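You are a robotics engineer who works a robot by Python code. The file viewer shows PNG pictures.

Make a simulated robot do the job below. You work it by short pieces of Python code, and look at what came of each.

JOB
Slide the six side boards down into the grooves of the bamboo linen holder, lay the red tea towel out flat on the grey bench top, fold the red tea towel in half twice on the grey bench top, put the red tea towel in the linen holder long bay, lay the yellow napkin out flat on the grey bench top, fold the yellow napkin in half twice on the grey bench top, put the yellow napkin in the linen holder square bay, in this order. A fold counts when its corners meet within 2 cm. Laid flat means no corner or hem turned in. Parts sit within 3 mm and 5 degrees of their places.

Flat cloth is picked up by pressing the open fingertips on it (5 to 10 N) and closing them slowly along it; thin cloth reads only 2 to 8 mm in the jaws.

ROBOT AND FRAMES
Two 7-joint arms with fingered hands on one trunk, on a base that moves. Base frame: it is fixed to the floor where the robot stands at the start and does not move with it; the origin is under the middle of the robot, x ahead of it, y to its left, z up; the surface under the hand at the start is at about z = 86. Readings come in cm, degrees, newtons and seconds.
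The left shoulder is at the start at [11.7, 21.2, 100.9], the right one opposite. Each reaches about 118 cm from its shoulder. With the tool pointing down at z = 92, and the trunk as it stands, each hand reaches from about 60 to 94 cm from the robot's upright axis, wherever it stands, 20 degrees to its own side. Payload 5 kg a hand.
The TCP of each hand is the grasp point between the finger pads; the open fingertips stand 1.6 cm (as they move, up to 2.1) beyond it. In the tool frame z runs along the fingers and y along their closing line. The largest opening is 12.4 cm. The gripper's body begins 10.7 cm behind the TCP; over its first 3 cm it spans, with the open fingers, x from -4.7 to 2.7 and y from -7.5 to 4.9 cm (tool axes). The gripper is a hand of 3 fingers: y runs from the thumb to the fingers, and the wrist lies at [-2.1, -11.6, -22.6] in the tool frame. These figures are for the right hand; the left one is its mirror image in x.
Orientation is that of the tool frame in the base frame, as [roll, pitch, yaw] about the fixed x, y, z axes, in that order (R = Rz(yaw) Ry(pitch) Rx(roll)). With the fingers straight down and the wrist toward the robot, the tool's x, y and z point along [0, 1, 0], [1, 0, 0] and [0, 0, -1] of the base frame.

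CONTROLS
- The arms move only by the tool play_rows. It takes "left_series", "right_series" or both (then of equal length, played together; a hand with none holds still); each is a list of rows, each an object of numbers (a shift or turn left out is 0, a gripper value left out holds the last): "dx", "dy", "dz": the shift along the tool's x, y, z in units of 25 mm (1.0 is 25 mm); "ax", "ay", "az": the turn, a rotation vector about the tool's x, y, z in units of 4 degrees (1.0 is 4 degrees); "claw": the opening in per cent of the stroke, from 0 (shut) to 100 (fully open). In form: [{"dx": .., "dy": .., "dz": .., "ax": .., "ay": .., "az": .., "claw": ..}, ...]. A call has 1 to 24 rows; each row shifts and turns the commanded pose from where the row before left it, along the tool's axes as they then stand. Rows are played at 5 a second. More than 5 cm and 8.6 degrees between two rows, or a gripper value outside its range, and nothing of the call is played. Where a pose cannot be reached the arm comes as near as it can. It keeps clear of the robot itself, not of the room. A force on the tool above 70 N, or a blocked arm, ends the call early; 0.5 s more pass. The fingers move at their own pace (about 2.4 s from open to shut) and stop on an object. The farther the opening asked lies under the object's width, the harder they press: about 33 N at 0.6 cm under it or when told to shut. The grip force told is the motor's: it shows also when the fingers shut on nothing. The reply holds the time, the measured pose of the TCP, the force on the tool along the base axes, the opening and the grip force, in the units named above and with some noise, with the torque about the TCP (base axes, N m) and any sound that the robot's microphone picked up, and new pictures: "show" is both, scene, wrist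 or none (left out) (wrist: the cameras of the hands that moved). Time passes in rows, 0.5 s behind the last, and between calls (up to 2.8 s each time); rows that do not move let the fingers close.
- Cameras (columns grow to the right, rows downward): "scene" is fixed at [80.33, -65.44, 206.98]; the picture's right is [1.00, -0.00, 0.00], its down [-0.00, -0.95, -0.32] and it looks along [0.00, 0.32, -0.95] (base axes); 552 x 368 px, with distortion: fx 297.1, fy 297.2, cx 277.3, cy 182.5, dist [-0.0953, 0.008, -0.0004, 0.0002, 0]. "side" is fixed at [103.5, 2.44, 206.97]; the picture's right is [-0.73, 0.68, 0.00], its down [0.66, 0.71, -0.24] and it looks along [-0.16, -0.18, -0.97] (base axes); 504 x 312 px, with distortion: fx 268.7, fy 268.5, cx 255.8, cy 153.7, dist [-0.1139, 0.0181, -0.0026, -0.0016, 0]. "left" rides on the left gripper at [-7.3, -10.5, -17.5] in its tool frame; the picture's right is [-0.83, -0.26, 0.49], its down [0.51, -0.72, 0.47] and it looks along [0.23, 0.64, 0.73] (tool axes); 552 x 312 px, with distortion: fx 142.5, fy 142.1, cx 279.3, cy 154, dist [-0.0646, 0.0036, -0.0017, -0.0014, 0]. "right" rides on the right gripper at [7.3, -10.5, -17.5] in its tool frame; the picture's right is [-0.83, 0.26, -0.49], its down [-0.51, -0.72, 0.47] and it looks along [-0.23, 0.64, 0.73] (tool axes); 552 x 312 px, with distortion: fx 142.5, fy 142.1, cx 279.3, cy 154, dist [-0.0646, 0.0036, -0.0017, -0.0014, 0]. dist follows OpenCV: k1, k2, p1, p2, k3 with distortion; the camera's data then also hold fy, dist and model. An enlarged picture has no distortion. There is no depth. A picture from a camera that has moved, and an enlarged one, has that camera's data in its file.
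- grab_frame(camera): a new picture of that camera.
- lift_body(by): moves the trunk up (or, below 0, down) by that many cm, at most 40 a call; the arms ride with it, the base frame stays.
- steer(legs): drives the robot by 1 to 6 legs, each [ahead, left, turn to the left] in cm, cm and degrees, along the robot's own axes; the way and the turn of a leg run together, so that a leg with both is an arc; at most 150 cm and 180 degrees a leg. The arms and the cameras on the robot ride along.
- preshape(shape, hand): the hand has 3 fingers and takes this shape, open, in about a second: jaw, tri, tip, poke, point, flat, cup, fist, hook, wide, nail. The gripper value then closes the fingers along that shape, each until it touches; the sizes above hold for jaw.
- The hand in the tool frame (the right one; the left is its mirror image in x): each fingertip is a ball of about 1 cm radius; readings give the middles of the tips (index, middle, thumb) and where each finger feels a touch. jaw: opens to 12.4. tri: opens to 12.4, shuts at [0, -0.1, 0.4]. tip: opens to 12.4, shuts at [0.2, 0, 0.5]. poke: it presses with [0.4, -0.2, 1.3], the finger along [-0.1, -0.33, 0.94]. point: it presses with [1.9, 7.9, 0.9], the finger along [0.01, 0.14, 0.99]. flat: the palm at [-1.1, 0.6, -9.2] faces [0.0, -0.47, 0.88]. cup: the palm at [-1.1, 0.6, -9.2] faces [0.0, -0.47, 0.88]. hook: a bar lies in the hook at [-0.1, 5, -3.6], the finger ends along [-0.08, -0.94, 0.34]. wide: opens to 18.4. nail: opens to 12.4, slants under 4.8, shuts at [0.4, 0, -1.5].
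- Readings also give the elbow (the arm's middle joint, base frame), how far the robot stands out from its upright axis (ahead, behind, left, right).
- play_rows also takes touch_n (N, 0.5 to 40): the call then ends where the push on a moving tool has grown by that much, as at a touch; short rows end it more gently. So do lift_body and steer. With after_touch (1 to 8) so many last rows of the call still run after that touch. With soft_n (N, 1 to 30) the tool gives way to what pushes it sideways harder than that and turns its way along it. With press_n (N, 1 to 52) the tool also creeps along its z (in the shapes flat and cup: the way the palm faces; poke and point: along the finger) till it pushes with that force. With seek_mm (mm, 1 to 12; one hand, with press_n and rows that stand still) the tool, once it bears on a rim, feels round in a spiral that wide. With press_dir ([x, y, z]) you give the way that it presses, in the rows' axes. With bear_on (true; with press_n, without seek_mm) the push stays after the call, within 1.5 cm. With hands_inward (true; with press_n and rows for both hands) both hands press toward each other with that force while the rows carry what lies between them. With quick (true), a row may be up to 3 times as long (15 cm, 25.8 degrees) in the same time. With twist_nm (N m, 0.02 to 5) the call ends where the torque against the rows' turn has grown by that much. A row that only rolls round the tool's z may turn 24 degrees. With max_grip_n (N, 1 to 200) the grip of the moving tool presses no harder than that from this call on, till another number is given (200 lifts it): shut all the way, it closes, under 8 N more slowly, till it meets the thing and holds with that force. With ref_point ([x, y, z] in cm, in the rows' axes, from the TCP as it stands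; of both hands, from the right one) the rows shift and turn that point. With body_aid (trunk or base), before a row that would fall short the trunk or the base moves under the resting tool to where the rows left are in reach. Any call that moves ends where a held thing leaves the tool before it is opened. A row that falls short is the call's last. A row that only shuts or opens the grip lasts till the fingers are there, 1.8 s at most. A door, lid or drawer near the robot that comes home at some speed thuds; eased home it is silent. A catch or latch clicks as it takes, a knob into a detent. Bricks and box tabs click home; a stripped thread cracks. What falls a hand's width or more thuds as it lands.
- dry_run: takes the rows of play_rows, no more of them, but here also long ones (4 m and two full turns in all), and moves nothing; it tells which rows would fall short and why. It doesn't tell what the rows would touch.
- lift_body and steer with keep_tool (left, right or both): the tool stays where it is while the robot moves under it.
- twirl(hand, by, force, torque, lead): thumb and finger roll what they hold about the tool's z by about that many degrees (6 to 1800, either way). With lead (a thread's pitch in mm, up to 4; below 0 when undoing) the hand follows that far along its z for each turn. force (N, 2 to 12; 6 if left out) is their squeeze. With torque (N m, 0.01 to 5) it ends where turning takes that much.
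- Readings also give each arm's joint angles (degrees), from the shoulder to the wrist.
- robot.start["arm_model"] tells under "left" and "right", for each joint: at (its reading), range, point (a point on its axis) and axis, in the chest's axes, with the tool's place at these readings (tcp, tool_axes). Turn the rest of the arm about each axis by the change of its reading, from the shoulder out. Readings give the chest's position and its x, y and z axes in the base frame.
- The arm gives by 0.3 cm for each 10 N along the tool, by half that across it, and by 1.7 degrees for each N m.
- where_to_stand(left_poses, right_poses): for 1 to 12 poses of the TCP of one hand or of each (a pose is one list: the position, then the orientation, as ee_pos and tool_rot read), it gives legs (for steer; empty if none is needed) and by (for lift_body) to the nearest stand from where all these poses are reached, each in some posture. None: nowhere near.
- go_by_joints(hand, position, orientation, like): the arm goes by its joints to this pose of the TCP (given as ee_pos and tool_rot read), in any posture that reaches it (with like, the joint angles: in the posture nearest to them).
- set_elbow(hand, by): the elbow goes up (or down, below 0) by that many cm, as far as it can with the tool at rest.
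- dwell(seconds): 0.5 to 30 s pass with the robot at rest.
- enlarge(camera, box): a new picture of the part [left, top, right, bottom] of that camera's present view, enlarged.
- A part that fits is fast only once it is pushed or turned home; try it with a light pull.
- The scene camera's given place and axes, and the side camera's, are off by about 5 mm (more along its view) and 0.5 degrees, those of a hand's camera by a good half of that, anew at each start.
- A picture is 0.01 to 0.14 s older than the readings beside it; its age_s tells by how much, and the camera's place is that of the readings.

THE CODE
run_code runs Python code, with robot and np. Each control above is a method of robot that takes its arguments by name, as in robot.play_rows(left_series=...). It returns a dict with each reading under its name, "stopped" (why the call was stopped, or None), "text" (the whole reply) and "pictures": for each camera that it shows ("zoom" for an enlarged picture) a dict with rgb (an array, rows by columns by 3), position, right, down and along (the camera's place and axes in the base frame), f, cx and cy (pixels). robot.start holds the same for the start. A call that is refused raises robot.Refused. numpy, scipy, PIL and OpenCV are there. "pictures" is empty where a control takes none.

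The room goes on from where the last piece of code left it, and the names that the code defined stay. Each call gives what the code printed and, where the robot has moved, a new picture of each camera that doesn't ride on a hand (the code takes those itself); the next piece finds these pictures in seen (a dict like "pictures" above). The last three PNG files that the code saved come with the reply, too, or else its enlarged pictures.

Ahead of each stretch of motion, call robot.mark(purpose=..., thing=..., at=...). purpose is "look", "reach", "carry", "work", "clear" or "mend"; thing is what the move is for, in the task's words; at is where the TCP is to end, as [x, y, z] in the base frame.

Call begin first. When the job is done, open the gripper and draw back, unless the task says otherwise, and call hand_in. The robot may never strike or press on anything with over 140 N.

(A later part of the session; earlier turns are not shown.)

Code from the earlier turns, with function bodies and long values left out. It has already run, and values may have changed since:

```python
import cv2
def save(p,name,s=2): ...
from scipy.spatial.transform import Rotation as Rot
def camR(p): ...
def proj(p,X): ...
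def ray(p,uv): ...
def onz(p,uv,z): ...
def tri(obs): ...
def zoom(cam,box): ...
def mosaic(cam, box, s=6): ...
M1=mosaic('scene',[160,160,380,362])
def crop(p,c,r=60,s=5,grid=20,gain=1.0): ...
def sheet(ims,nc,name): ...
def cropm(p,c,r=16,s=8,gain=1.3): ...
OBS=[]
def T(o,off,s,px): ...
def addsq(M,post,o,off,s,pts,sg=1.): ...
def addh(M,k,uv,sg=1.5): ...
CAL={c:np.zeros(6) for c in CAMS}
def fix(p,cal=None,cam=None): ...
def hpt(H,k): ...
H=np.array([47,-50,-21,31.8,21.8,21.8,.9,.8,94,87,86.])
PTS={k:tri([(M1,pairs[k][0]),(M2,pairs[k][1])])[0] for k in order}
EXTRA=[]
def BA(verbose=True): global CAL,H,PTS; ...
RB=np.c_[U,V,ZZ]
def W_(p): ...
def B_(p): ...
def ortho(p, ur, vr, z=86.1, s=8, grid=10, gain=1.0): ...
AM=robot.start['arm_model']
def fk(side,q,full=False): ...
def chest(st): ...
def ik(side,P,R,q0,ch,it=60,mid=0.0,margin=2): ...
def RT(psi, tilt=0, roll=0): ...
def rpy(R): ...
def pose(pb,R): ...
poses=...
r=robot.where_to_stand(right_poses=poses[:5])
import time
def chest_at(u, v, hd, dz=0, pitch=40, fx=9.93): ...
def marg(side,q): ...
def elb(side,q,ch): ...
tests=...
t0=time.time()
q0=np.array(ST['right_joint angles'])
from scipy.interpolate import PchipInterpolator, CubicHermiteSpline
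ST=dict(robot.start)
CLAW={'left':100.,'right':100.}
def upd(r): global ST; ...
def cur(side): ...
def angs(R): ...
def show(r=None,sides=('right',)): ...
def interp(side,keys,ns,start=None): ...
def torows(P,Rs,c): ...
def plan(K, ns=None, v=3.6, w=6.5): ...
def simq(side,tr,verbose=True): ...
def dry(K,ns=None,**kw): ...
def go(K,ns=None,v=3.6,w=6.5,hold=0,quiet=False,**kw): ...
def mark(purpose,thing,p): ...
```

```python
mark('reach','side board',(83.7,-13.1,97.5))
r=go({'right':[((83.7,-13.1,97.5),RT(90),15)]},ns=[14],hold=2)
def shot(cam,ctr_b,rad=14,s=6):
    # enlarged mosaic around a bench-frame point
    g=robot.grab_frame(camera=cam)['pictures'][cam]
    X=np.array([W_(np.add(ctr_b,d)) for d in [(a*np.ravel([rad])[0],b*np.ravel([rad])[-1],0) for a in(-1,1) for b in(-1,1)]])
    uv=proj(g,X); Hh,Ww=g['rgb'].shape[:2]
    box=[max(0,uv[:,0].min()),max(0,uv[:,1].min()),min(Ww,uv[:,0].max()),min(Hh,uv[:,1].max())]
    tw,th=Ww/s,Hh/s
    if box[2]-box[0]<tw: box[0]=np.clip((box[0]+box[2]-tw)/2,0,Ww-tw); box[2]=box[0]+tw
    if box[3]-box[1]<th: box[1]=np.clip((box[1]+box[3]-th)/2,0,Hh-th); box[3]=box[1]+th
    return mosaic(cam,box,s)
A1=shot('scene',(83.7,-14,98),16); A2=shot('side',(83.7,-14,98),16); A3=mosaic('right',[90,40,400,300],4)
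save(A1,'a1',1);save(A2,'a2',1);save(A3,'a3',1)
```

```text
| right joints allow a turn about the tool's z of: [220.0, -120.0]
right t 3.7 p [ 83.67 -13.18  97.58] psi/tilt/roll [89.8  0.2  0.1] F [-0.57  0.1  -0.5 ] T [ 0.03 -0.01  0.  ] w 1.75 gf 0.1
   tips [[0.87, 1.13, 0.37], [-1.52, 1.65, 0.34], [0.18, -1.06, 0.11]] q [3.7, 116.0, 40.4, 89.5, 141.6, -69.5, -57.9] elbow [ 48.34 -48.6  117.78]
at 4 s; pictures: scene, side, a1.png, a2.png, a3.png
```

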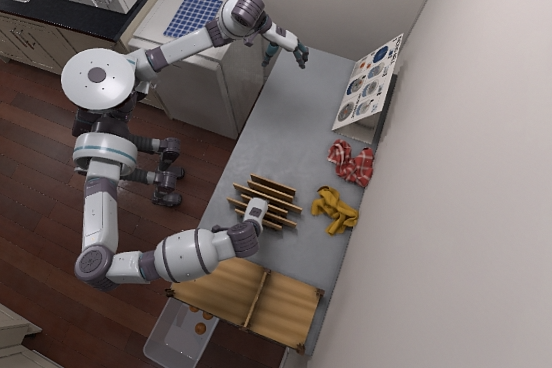

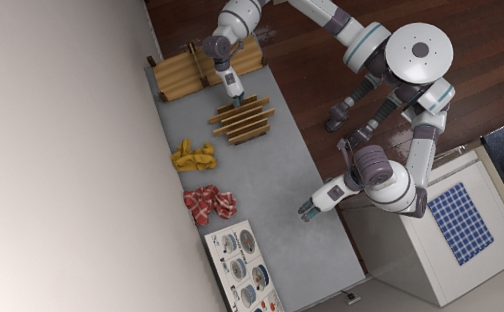

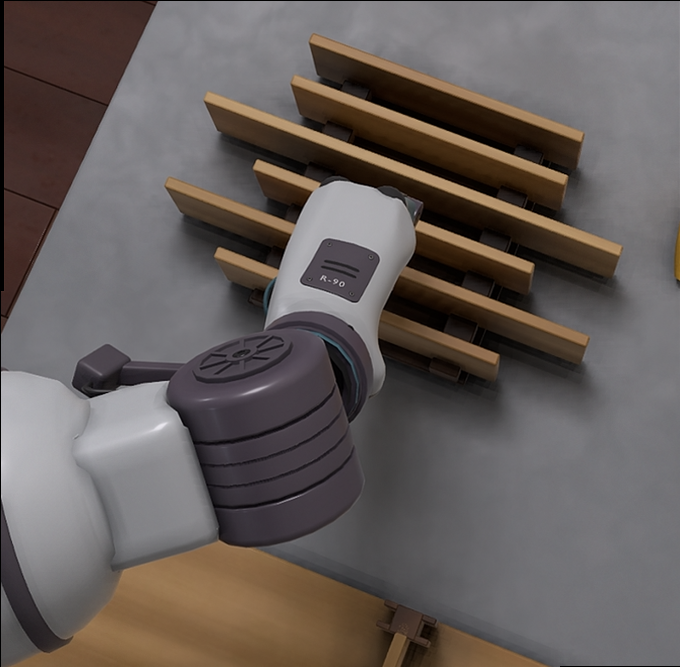

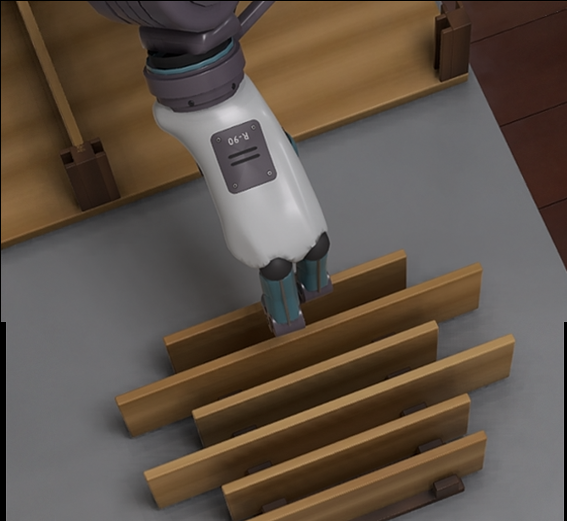

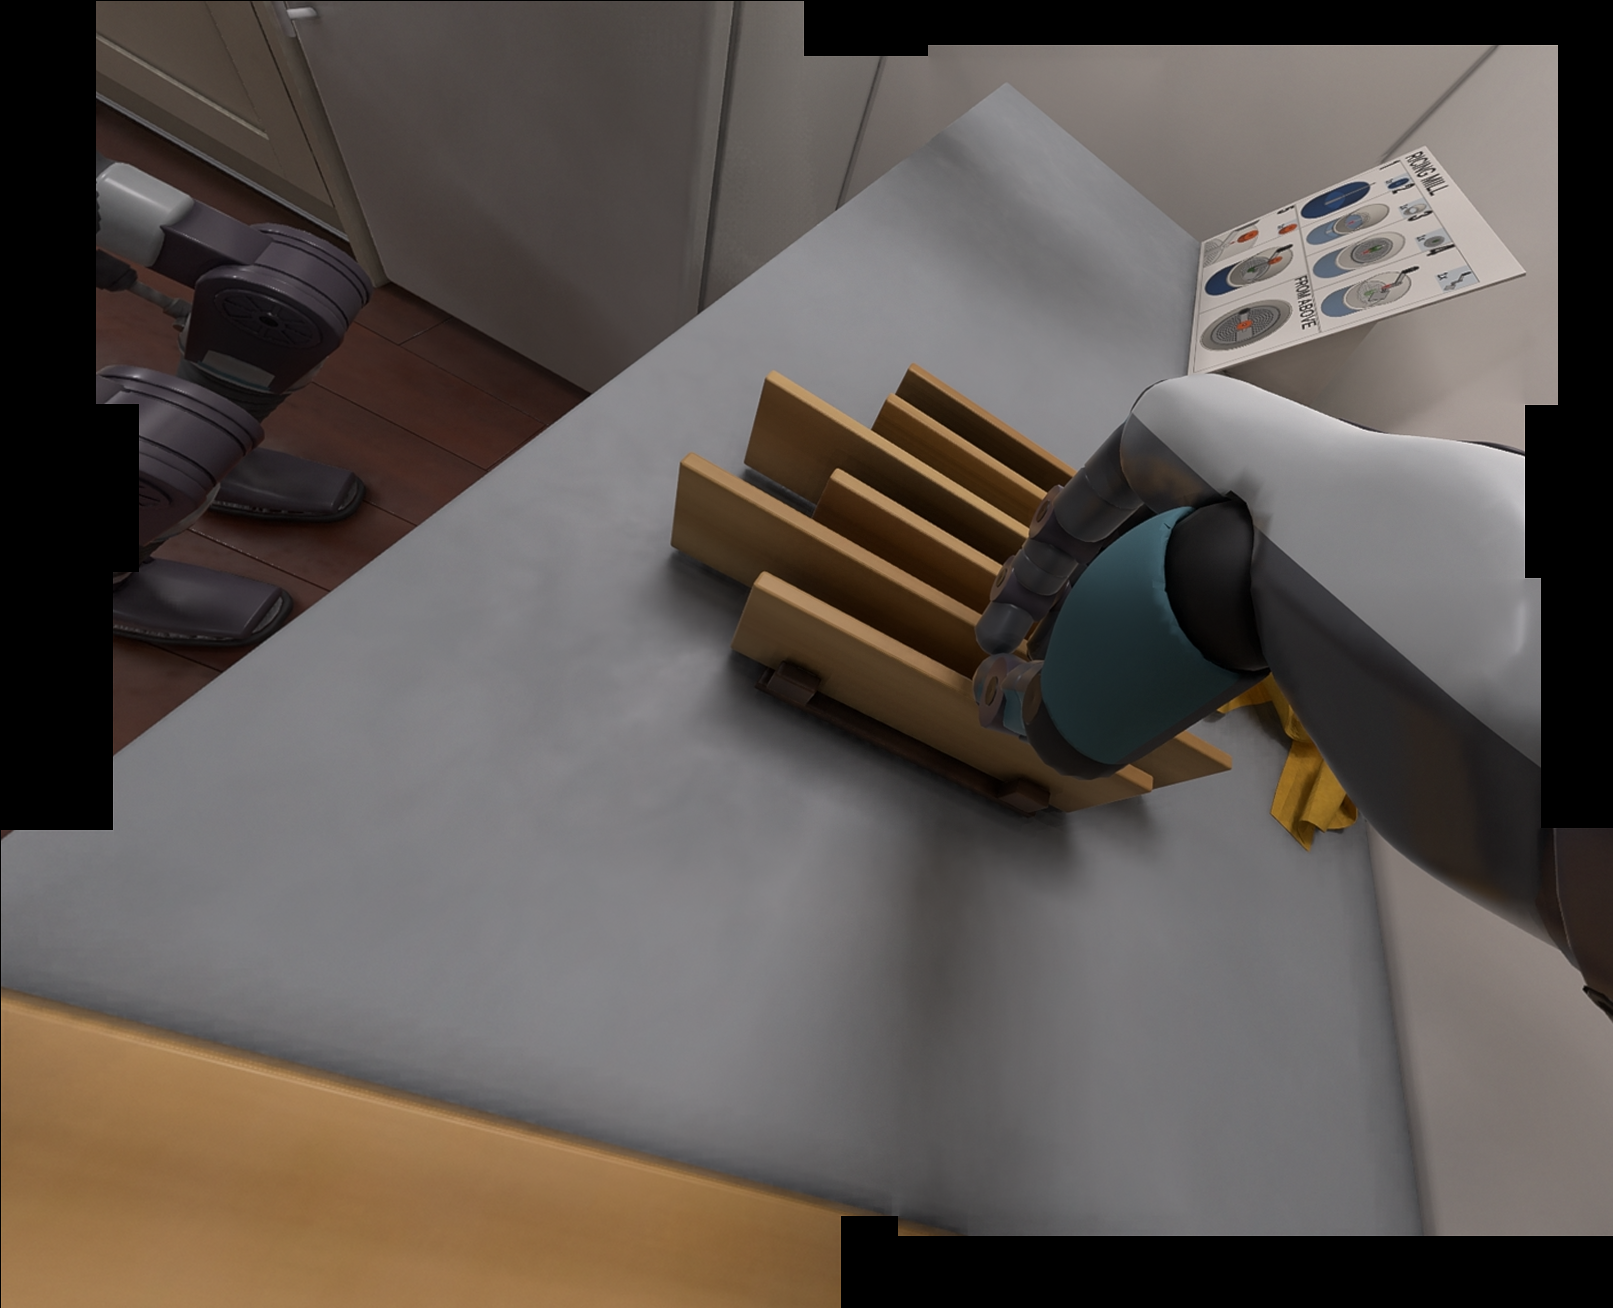

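```python
g=robot.grab_frame(camera='right'); print(g['text'], list(g.keys()))
print(r['text'])
A4=mosaic('right',[235,130,325,190],6)
p,R=cur('right')
im=A4['rgb'].copy(); f=fix(A4)
for t in ST['right_fingertips']:
    X=W_(p)+R@np.array(t); uv=proj(f,X)[0]; d=np.linalg.norm(X-f['position']); cv2.circle(im,tuple(int(a) for a in uv),int(f['f']/d),(0,255,0),1)
save(im,'a4',2)
print(robot.dry_run(right_series=[{'dx':0}])['text'])
sheet([crop(A1,(340,270),45,6),crop(A2,(243,157),45,6)],2,'a5')
sheet([cropm(A3,c) for c in [(762,576),(689,457),(837,472),(773,375),(892,397),(912,367),(1150,783),(1229,762)]],4,'a6')
```

```text
taken ['stopped', 'text', 'taken', 'pictures']
time_s: 3.7
left_ee_pos: [83.34, 11.37, 117.41]
left_tool_rot: [-180.0, 0.0, 89.9]
left_force: [0.5, -0.4, 0.5]
left_mean force: [0.26, 0.0, 0.12]
left_torque: [-0.01, -0.02, 0.0]
left_grip_width: 12.37
left_finger_force: 0.1
left_shape: jaw
left_fingertips: [[-0.95, 7.04, 0.37], [1.64, 7.25, 0.44], [-0.03, -7.24, 0.26]]
left_joint angles: [134.5, 24.2, -43.7, 86.3, 55.0, -115.2, 41.7]
left_elbow: [56.08, 38.58, 106.83]
right_ee_pos: [73.24, -42.54, 97.58]
right_tool_rot: [179.8, -0.1, 158.6]
right_force: [-0.5, 0.3, -0.5]
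right_mean force: [0.18, 0.0, -0.22]
right_torque: [0.02, -0.02, 0.0]
right_grip_width: 1.75
right_finger_force: 0.1
right_shape: jaw
right_fingertips: [[0.87, 1.13, 0.37], [-1.52, 1.65, 0.34], [0.18, -1.06, 0.11]]
right_joint angles: [3.7, 116.0, 40.4, 89.5, 141.6, -69.5, -57.9]
right_elbow: [27.49, -62.79, 117.78]
right joints allow a turn about the tool's z of: [220.0, -120.0]
trunk travel left (down, up): [-20.0, 36.3]
robot x, y, heading: [0.27, -0.04, -0.0]
stands out: [93.0, 30.4, 48.1, 71.7]
chest position: [10.21, 0.09, 102.12]
chest axes: [[0.7659, 0.0, -0.643], [0.0, 1.0, 0.0], [0.643, 0.0, 0.7659]]
every row is in reach
right fingertips at the last pose, as now bent (base frame): [[72.9, -41.1, 97.3], [75.2, -41.4, 97.2], [72.8, -43.3, 97.5]]
at 4 s; pictures: scene, side, a4.png, a5.png, a6.png
```

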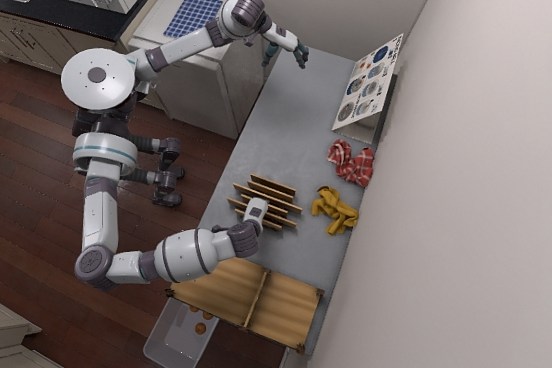

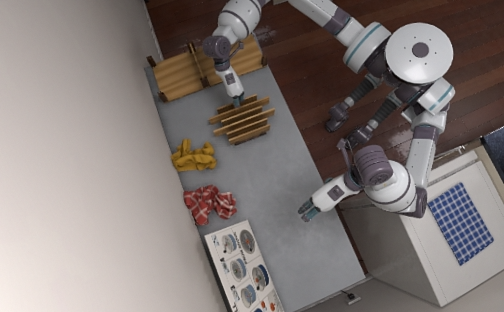

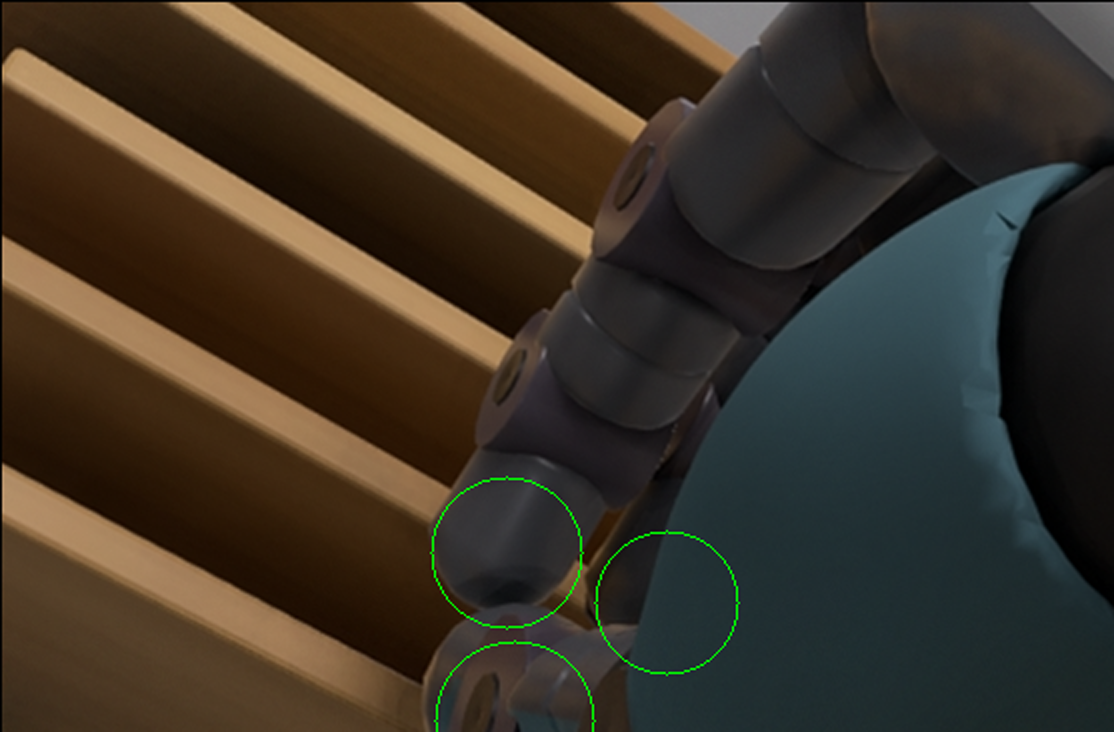

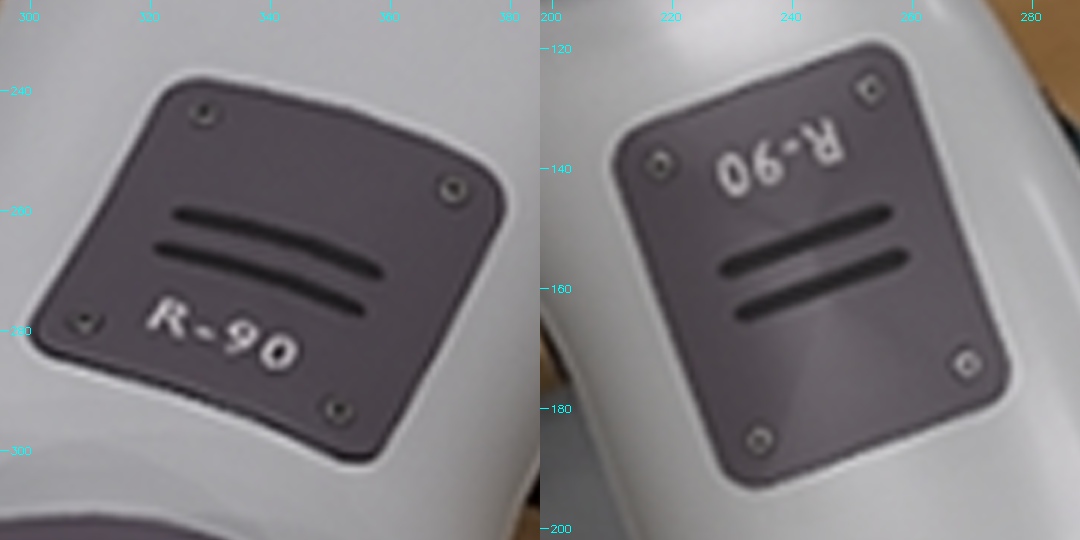

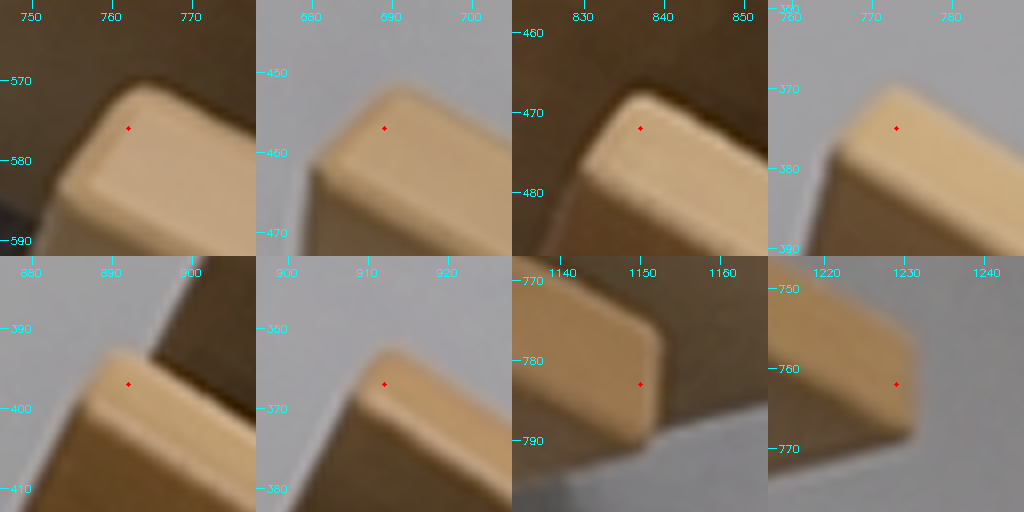

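```python
for k,c,(a,b) in [('b1n',(762,576),((140,76),(54,190))),('b2n',(689,457),((398-256,78),(310-256,167))),('b3n',(837,472),((638-512,84),(578-512,180))),('b4n',(773,375),((894-768,80),(829-768,154))),
   ('b5n',(892,397),((118,345-256),(78,405-256))),('b6n',(912,367),((390-256,344-256),(350-256,398-256))),('b1f',(1150,783),((665-512,335-256),(657-512,452-256))),('b2f',(1229,762),((921-768,338-256),(917-768,440-256)))]:
    OBS.append((A3,('P',k),np.array(c)+((np.array(a)+b)/2-128)/8,1.3))
def refine_dark(M,c,r=2):
    g=M['rgb'].astype(float).sum(2); g=cv2.GaussianBlur(g,(0,0),.7)-cv2.GaussianBlur(g,(0,0),2.2)
    x,y=int(round(c[0])),int(round(c[1])); w=g[y-r:y+r+1,x-r:x+r+1]; j,i=np.unravel_index(w.argmin(),w.shape); x+=i-r;y+=j-r
    dx=(g[y,x-1]-g[y,x+1])/2/(g[y,x-1]+g[y,x+1]-2*g[y,x]); dy=(g[y-1,x]-g[y+1,x])/2/(g[y-1,x]+g[y+1,x]-2*g[y,x])
    return np.array([x+dx,y+dy])
SC=[]
p,R=cur('right')
for i,px in enumerate([(204,111),(453,187),(339,410),(85,320)]): SC.append((A1,W_(p),R,i,np.array(T((295,225),(0,0),6,px))))
for i,px in enumerate([(966,363),(760,438),(660,163),(870,88)]): SC.append((A2,W_(p),R,i,np.array(T((198,112),(540,0),6,px))))
for i in range(4):
    PTS[f's{i}']=(tri([(fix(A1),SC[i][4]),(fix(A2),SC[4+i][4])])[0]-W_(p))@R; print(PTS[f's{i}'])
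R0=Rot.from_euler('xyz',robot.start['right_tool_rot'],degrees=True).as_matrix(); p0=np.array(robot.start['right_ee_pos'])
for i,c in enumerate([(324,556),(323,613),(254,611),(257,553)]):
    uv=refine_dark(M1,c); SC.append((M1,p0,R0,i,uv)); print(uv,proj(fix(M1),p0+R0@PTS[f's{i}']))
def ex_screw(cal,Hh,P):
    out=[]
    for M,p,R,i,uv in SC: out+=list((proj(fix(M,cal),p+R@P[f's{i}'])[0]-uv)/1.5)
    return out
EXTRA[:]=[ex_screw]
BA(); print(np.array(ex_screw(CAL,H,PTS)))
def report():
    for k in ['NL','ML','FL','NR','MR','FR']: print(k,B_(hpt(H,(k,0,0,0,0,'t'))))
    for i in range(1,7): print(i,B_((PTS[f'b{i}n']+PTS[f'b{i}f'])/2),B_(PTS[f'b{i}f']-PTS[f'b{i}n']))
report()
print('wall corner line',B_(onz(fix(M1),(968,1219),86.1)))
```

```text
[  0.26   0.09 -13.97]
[ -2.16   0.22 -14.18]
[ -2.19  -2.34 -15.81]
[  0.24  -2.4  -15.72]
[324.74 555.75] [[331.49 556.64]]
[322.45 613.3 ] [[329.31 613.74]]
[253.18 611.54] [[259.79 612.13]]
[257.24 552.6 ] [[263.91 553.37]]
rms 0.35926933956192697
scene [ 0.42  0.06 -0.23  0.08 -0.04  0.14] [0.18 0.17 0.26 0.09 0.09 0.12]
side [-0.28 -0.1  -0.   -0.2  -0.16 -0.16] [0.2  0.2  0.31 0.1  0.08 0.12]
right [-0.06  0.09  0.04 -0.01 -0.1  -0.09] [0.1  0.11 0.14 0.11 0.12 0.11]
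left [ 0.1  -0.09 -0.17  0.26  0.08  0.15] [0.16 0.15 0.19 0.16 0.15 0.14]
H [ 47.43 -50.48 -21.11  31.6   21.65  21.66   0.8    0.88  94.2   87.36  86.18] 
  [0.05 0.05 0.13 0.08 0.06 0.06 0.01 0.03 0.22 0.24 0.25]
[-0.36  0.17 -0.26  0.2  -0.39  0.07 -0.37  0.11 -0.29 -0.38 -0.37 -0.35 -0.4  -0.19 -0.33 -0.28  0.53  0.15  0.52  0.02  0.37  0.09  0.43  0.13]
NL [ 62.47 -29.91  94.2 ]
ML [ 94.08 -29.87  94.2 ]
FL [115.73 -29.83  94.2 ]
NR [ 62.51 -51.58  94.2 ]
MR [ 94.11 -51.53  94.2 ]
FR [115.76 -51.5   94.2 ]
1 [ 83.76 -12.83  93.8 ] [19.65 -0.04 -0.01]
2 [83.77 -9.65 93.8 ] [29.56 -0.01 -0.02]
3 [83.77 -6.47 93.81] [19.67 -0.01  0.01]
4 [83.77 -3.29 93.8 ] [29.57  0.01  0.01]
5 [83.78 -0.09 93.79] [19.65  0.01  0.01]
6 [83.79  3.09 93.78] [19.65  0.    0.02]
wall corner line [120.74 -52.8   86.1 ]
at 4 s; pictures: none, as the robot has not moved
```

```python
mark('reach','side board',(83.6,-12.9,93.0))
r=go({'right':[((83.6,-13.0,95.8),RT(90),24)]},ns=[3],hold=1)
```

```text
| right joints allow a turn about the tool's z of: [220.0, -120.0]
right t 4.8 p [ 83.5  -12.98  95.95] psi/tilt/roll [90.3 -0.3 -0.1] F [ 0.13 -0.06 -0.3 ] T [-0.03  0.03  0.02] w 2.72 gf 0.1
   tips [[0.76, 2.44, 0.49], [-1.52, 2.44, 0.43], [0.07, -2.52, 0.38]] q [2.6, 115.7, 40.1, 90.6, 140.8, -68.2, -58.5] elbow [ 48.77 -49.18 117.6 ]
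at 5 s; pictures: scene, side
```

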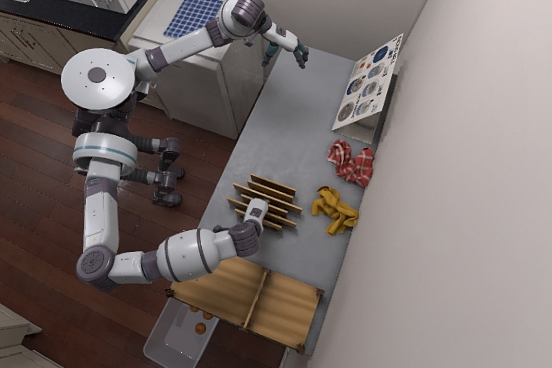

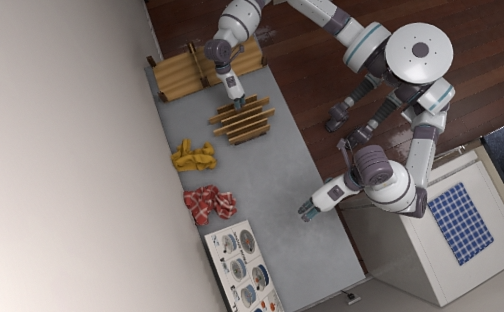

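```python
r=go({'right':[((83.6,-13.75,95.2),RT(90)),((83.6,-13.8,93.2),RT(90))]},ns=[2,4],touch_n=4)
A4=mosaic('right',[215,110,335,200],6); save(A4,'a4',1.5)
A2=shot('side',(83.7,-14,94),6); save(A2,'a2',2)
```

```text
STOPPED: stopped in row 5 (right hand): the force on the tool changed by as much as was asked; the commanded pose now lies on the row's line, as far along as the tool got
  | right joints allow a turn about the tool's z of: [220.0, -120.0]
  | stopped in row 5 (right hand): the force on the tool changed by as much as was asked; the commanded pose now lies on the row's line, as far along as the tool got
right t 6.4 p [ 83.57 -13.66  94.19] psi/tilt/roll [89.8  0.3  0.1] F [-0.35 -1.85 -0.1 ] T [-0.01 -0.   -0.01] w 2.89 gf 0.0
   tips [[0.76, 2.44, 0.49], [-1.53, 2.58, 0.5], [0.07, -2.52, 0.38]] q [2.0, 114.3, 39.8, 91.2, 140.2, -67.2, -59.0] elbow [ 48.56 -49.69 116.69]
at 7 s; pictures: scene, side, a4.png, a2.png
```

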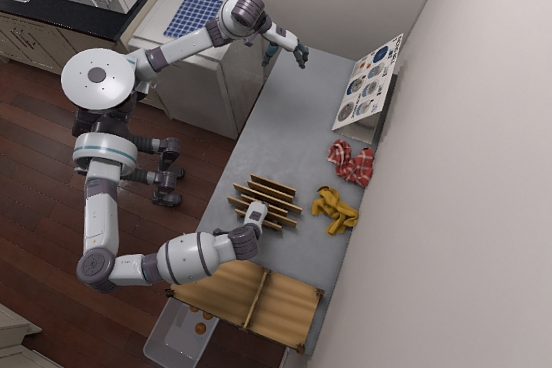

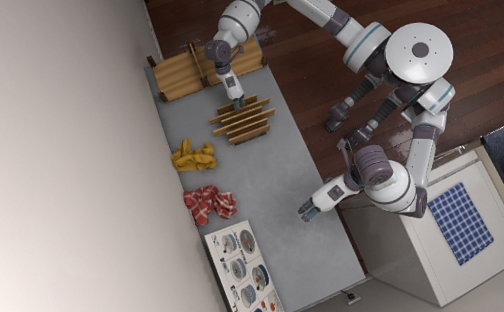

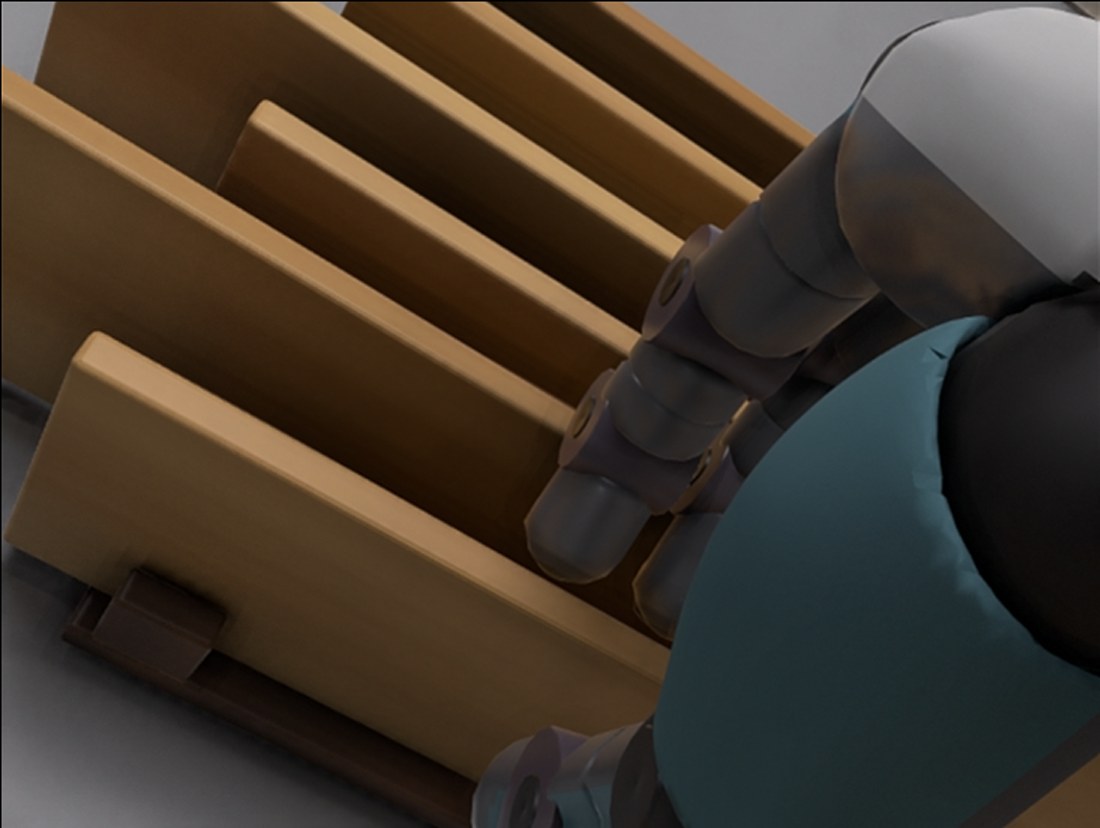

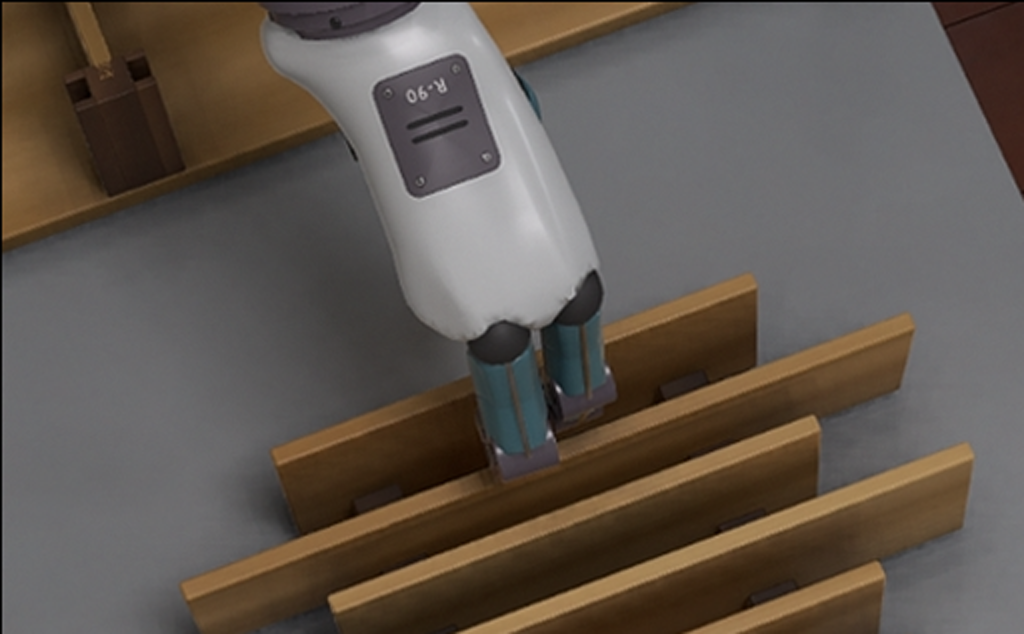

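```python
p,R=cur('right'); f=fix(A4)
def tool_on_x(f,uv,x,p,R):
    o=(f['position']-W_(p))@R; d=ray(f,uv)@R; return o+d*(x-o[0])/d[0]
for nm,uv,x in [('tip',(578,528),.76),('DIP',(585,417),1.85),('PIP',(675,282),1.95),('mDIP',(708,467),-.45)]:
    print(nm,tool_on_x(f,np.array(uv)/1.5,x,p,R))
A5=mosaic('right',[240,150,330,215],6); f5=fix(A5); im=A5['rgb'].copy()
im=(255*(im/255.)**(1/1.5)).astype(np.uint8)
for t in ST['right_fingertips']:
    X=W_(p)+R@np.array(t); uv=proj(f5,X)[0]; d=np.linalg.norm(X-f5['position']); cv2.circle(im,tuple(int(a) for a in uv),int(f5['f']/d),(0,255,0),1)
for i in (1,2):
    uv=proj(f5,[PTS[f'b{i}n'],PTS[f'b{i}f']]).astype(int); cv2.line(im,tuple(map(int,uv[0])),tuple(map(int,uv[1])),(255,0,0),1)
save(im,'a5',2)
A6=shot('left',(83.7,-13,98),10); save(A6,'a6',1)
print(ST.keys())
```

```text
tip [0.76 3.13 1.25]
DIP [ 1.85  4.3  -0.25]
PIP [ 1.95  5.86 -2.83]
mDIP [-0.45  4.13 -1.03]
dict_keys(['stopped', 'text', 'time_s', 'left_ee_pos', 'left_tool_rot', 'left_force', 'left_torque', 'left_grip_width', 'left_finger_force', 'left_shape', 'left_fingertips', 'left_joint angles', 'left_elbow', 'right_ee_pos', 'right_tool_rot', 'right_force', 'right_torque', 'right_grip_width', 'right_finger_force', 'right_shape', 'right_fingertips', 'right_joint angles', 'right_elbow', 'trunk travel left (down, up)', 'robot x, y, heading', 'stands out', 'chest position', 'chest axes', 'pictures', 'arm_model', 'left_mean force', 'right_mean force', "right joints allow a turn about the tool's z of", 'stopped in row 5 (right hand)'])
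at 11 s; pictures: a5.png, a6.png
```

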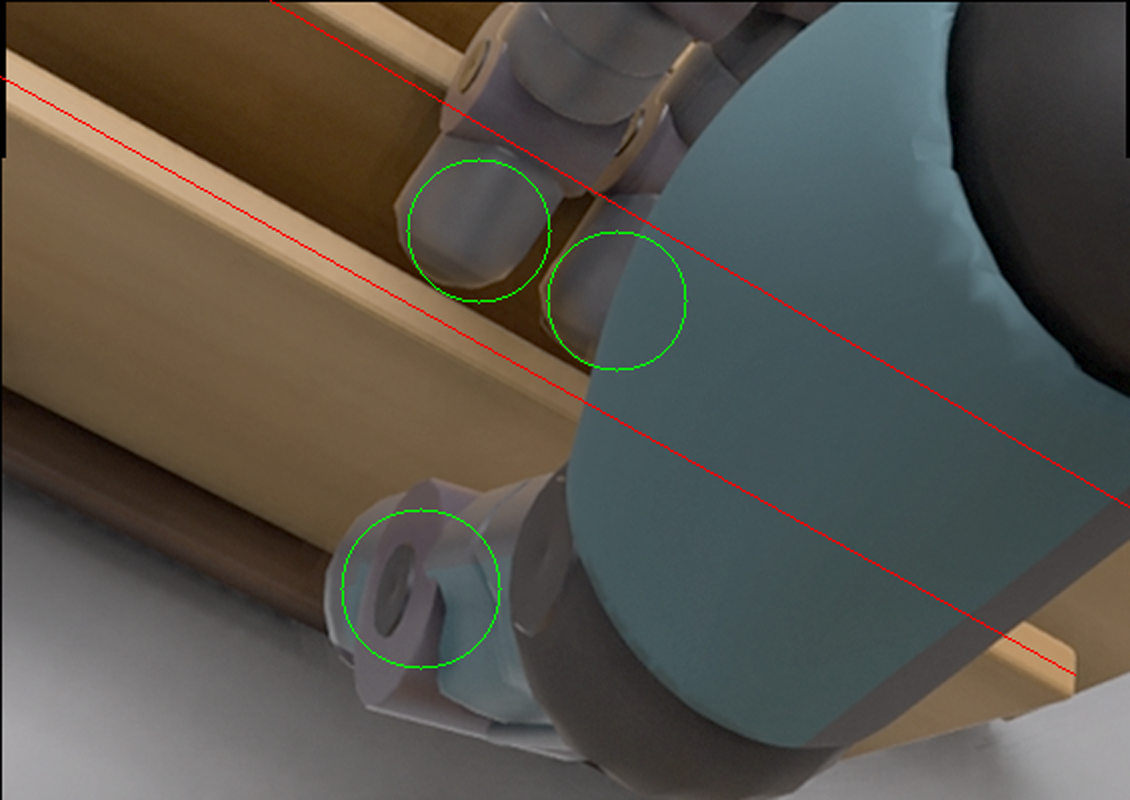

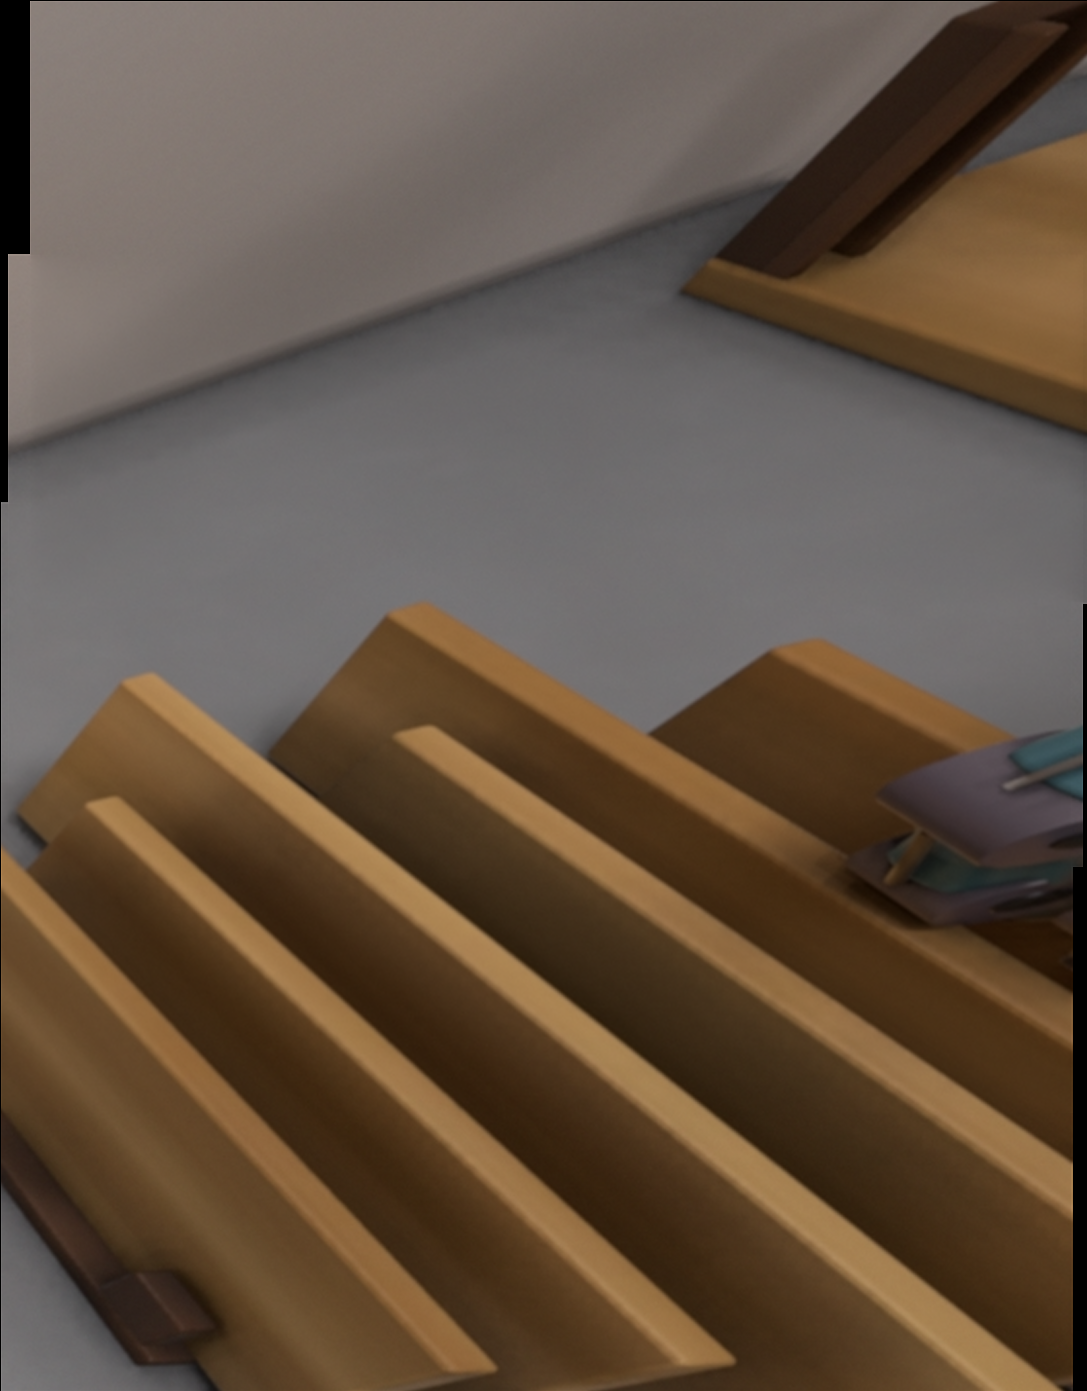

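```python
def tcp_for(pt_b,R,loc): return np.array(pt_b,float)-B_(R@np.array(loc,float))
R1=RT(90,15)
pa=tcp_for((83.6,-11.4,93.8),RT(90,10),(0,2.5,.49)); pb=tcp_for((83.6,-11.45,92.75),R1,(0,2.5,.49)); print(pa,pb)
dry({'right':[(pb,R1),((83.7,-13.2,103),None),((62.4,-40.7,102),RT(0,15)),((62.4,-40.7,93),None)]})
r=go({'right':[(pa,RT(90,10)),(pb,R1)]},ns=[3,4],touch_n=5)
A4=mosaic('right',[200,110,350,215],5); save(A4,'a4',1.3)
```

```text
[ 83.6  -13.95  93.85] [ 83.6  -13.99  92.58]
ns [ 3  4 16  3]
right sim: max err 0.00 min margin 6 elbow zmin 85 end q [-10.  54.  88. 138.  70. -82.  28.] elbow [ 15.17 -60.4   84.56]
every row is in reach
right fingertips at the last pose, as now bent (base frame): [[46.1, -60.7, 93.2], [45.4, -62.9, 93.2], [41.4, -59.8, 92.0]]
  | right joints allow a turn about the tool's z of: [240.0, -120.0]
right t 12.7 p [ 83.7  -14.14  92.56] psi/tilt/roll [89.93 14.9  -0.1 ] F [-0.2  -1.15  1.1 ] T [ 0.01 -0.04 -0.01] w 2.91 gf 0.1
   tips [[0.76, 2.44, 0.49], [-1.53, 2.58, 0.5], [0.07, -2.52, 0.38]] q [-2.6, 107.1, 43.4, 90.9, 149.3, -63.4, -68.1] elbow [ 47.01 -52.79 111.19]
at 13 s; pictures: scene, side, a4.png
```

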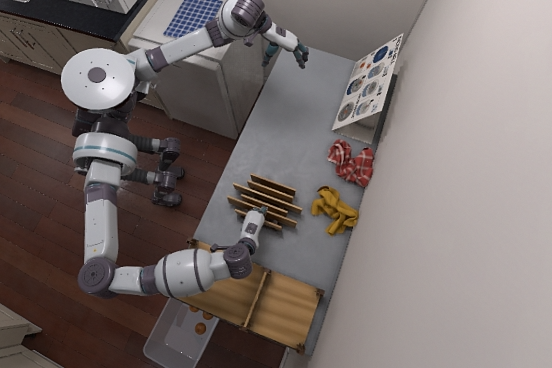

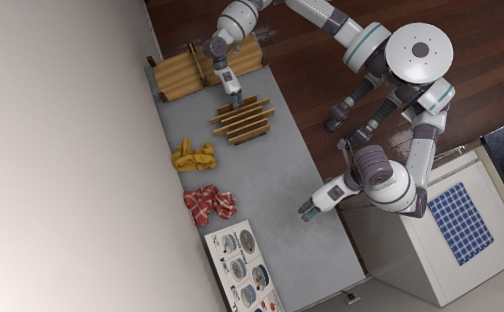

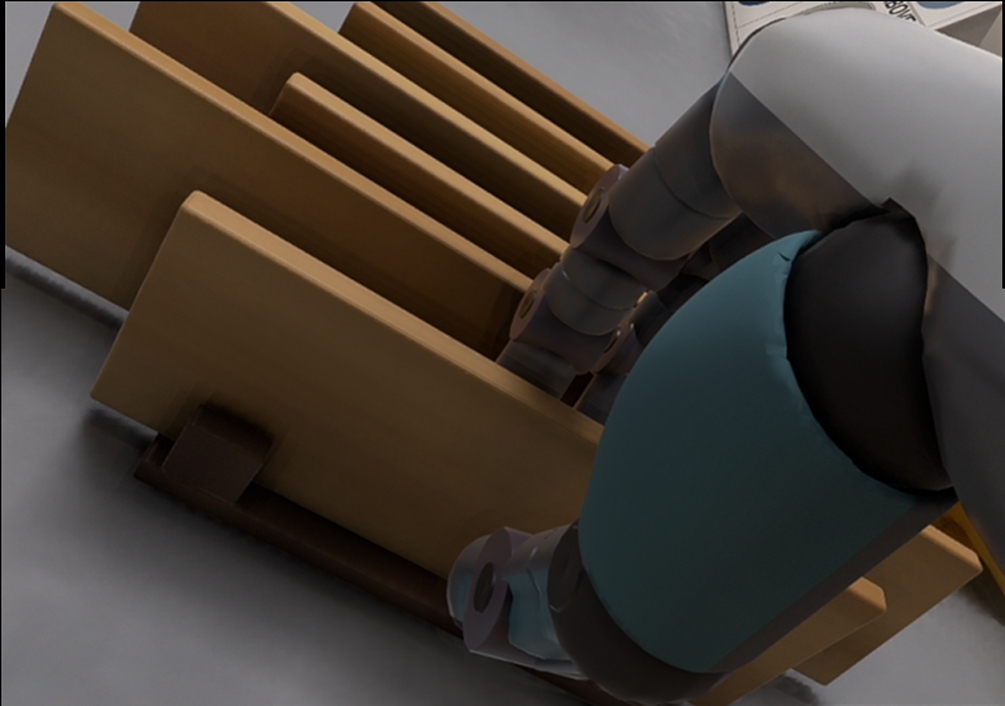

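```python
r=go({'right':[((83.7,-13.3,92.65),R1,17),((83.7,-12.95,92.72),R1,0)]},ns=[2,2],hold=2,max_grip_n=15)
A4=mosaic('right',[200,110,350,215],5); save(A4,'a4',1.3)
```

```text
| right joints allow a turn about the tool's z of: [240.0, -120.0]
right t 14.3 p [ 83.76 -12.91  92.95] psi/tilt/roll [90.25 15.1  -0.21] F [ 0.64 -2.76  4.2 ] T [ 0.07 -0.02 -0.04] w 1.39 gf 15.2
   tips [[0.83, 1.35, 0.36], [-1.52, 1.38, 0.34], [0.08, -1.1, 0.06]] q [-3.1, 108.1, 43.7, 91.2, 150.0, -62.5, -68.1] elbow [ 47.48 -52.29 111.48]
at 14 s; pictures: scene, side, a4.png
```

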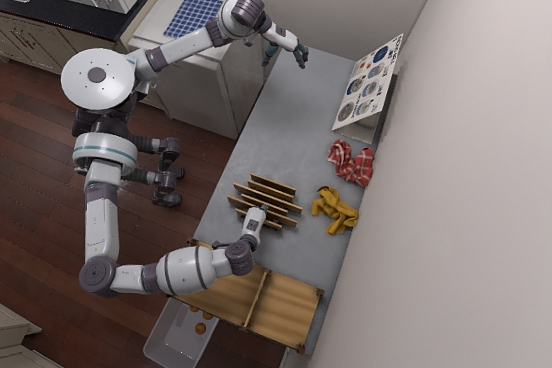

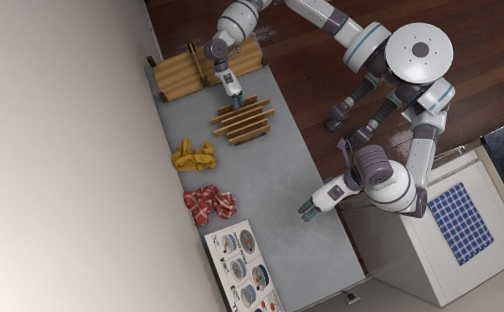

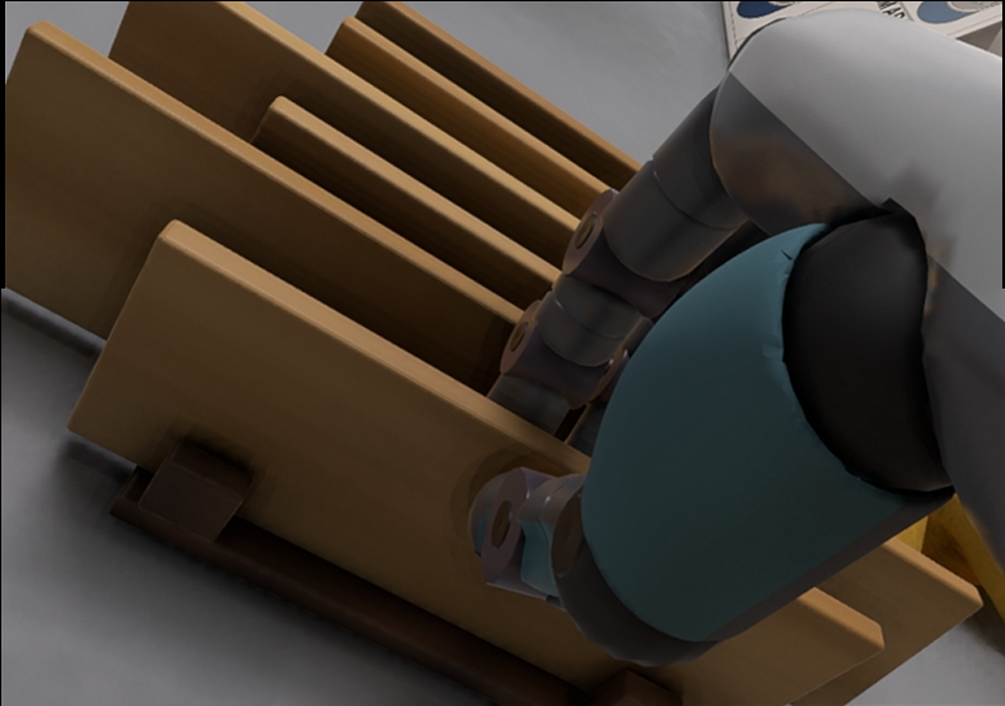

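```python
mark('carry','side board',(62.5,-40.75,93.2))
r=go({'right':[((83.76,-13.05,96.5),R1),((83.3,-13.6,102.5),R1),((71,-30,104),RT(40,15)),((62.4,-40.7,102.2),RT(0,15))]},ns=[3,2,9,7],hold=1)
def look3(c,rad=(15,15),hs=4,hbox=[150,80,400,280]):
    a=shot('scene',c,rad); b=shot('side',c,rad); h=mosaic('right',hbox,hs); return a,b,h
A1,A2,A3=look3((62.5,-40.7,98),(8,15))
save(A1,'a1',1.5);save(A2,'a2',1.5);save(A3,'a3',1)
```

```text
| right joints allow a turn about the tool's z of: [50.0, -120.0]
right t 19.3 p [ 62.28 -40.63 102.06] psi/tilt/roll [-0.02 14.8  -0.31] F [ 0.   0.  -0.2] T [-0.   -0.02  0.  ] w 1.14 gf 15.2
   tips [[0.91, 1.17, 0.46], [-1.57, 1.4, 0.42], [0.07, -1.18, 0.28]] q [19.0, 62.8, 79.5, 133.6, 71.6, -105.2, 26.7] elbow [ 28.97 -58.92  83.24]
at 19 s; pictures: scene, side, a1.png, a2.png, a3.png
```

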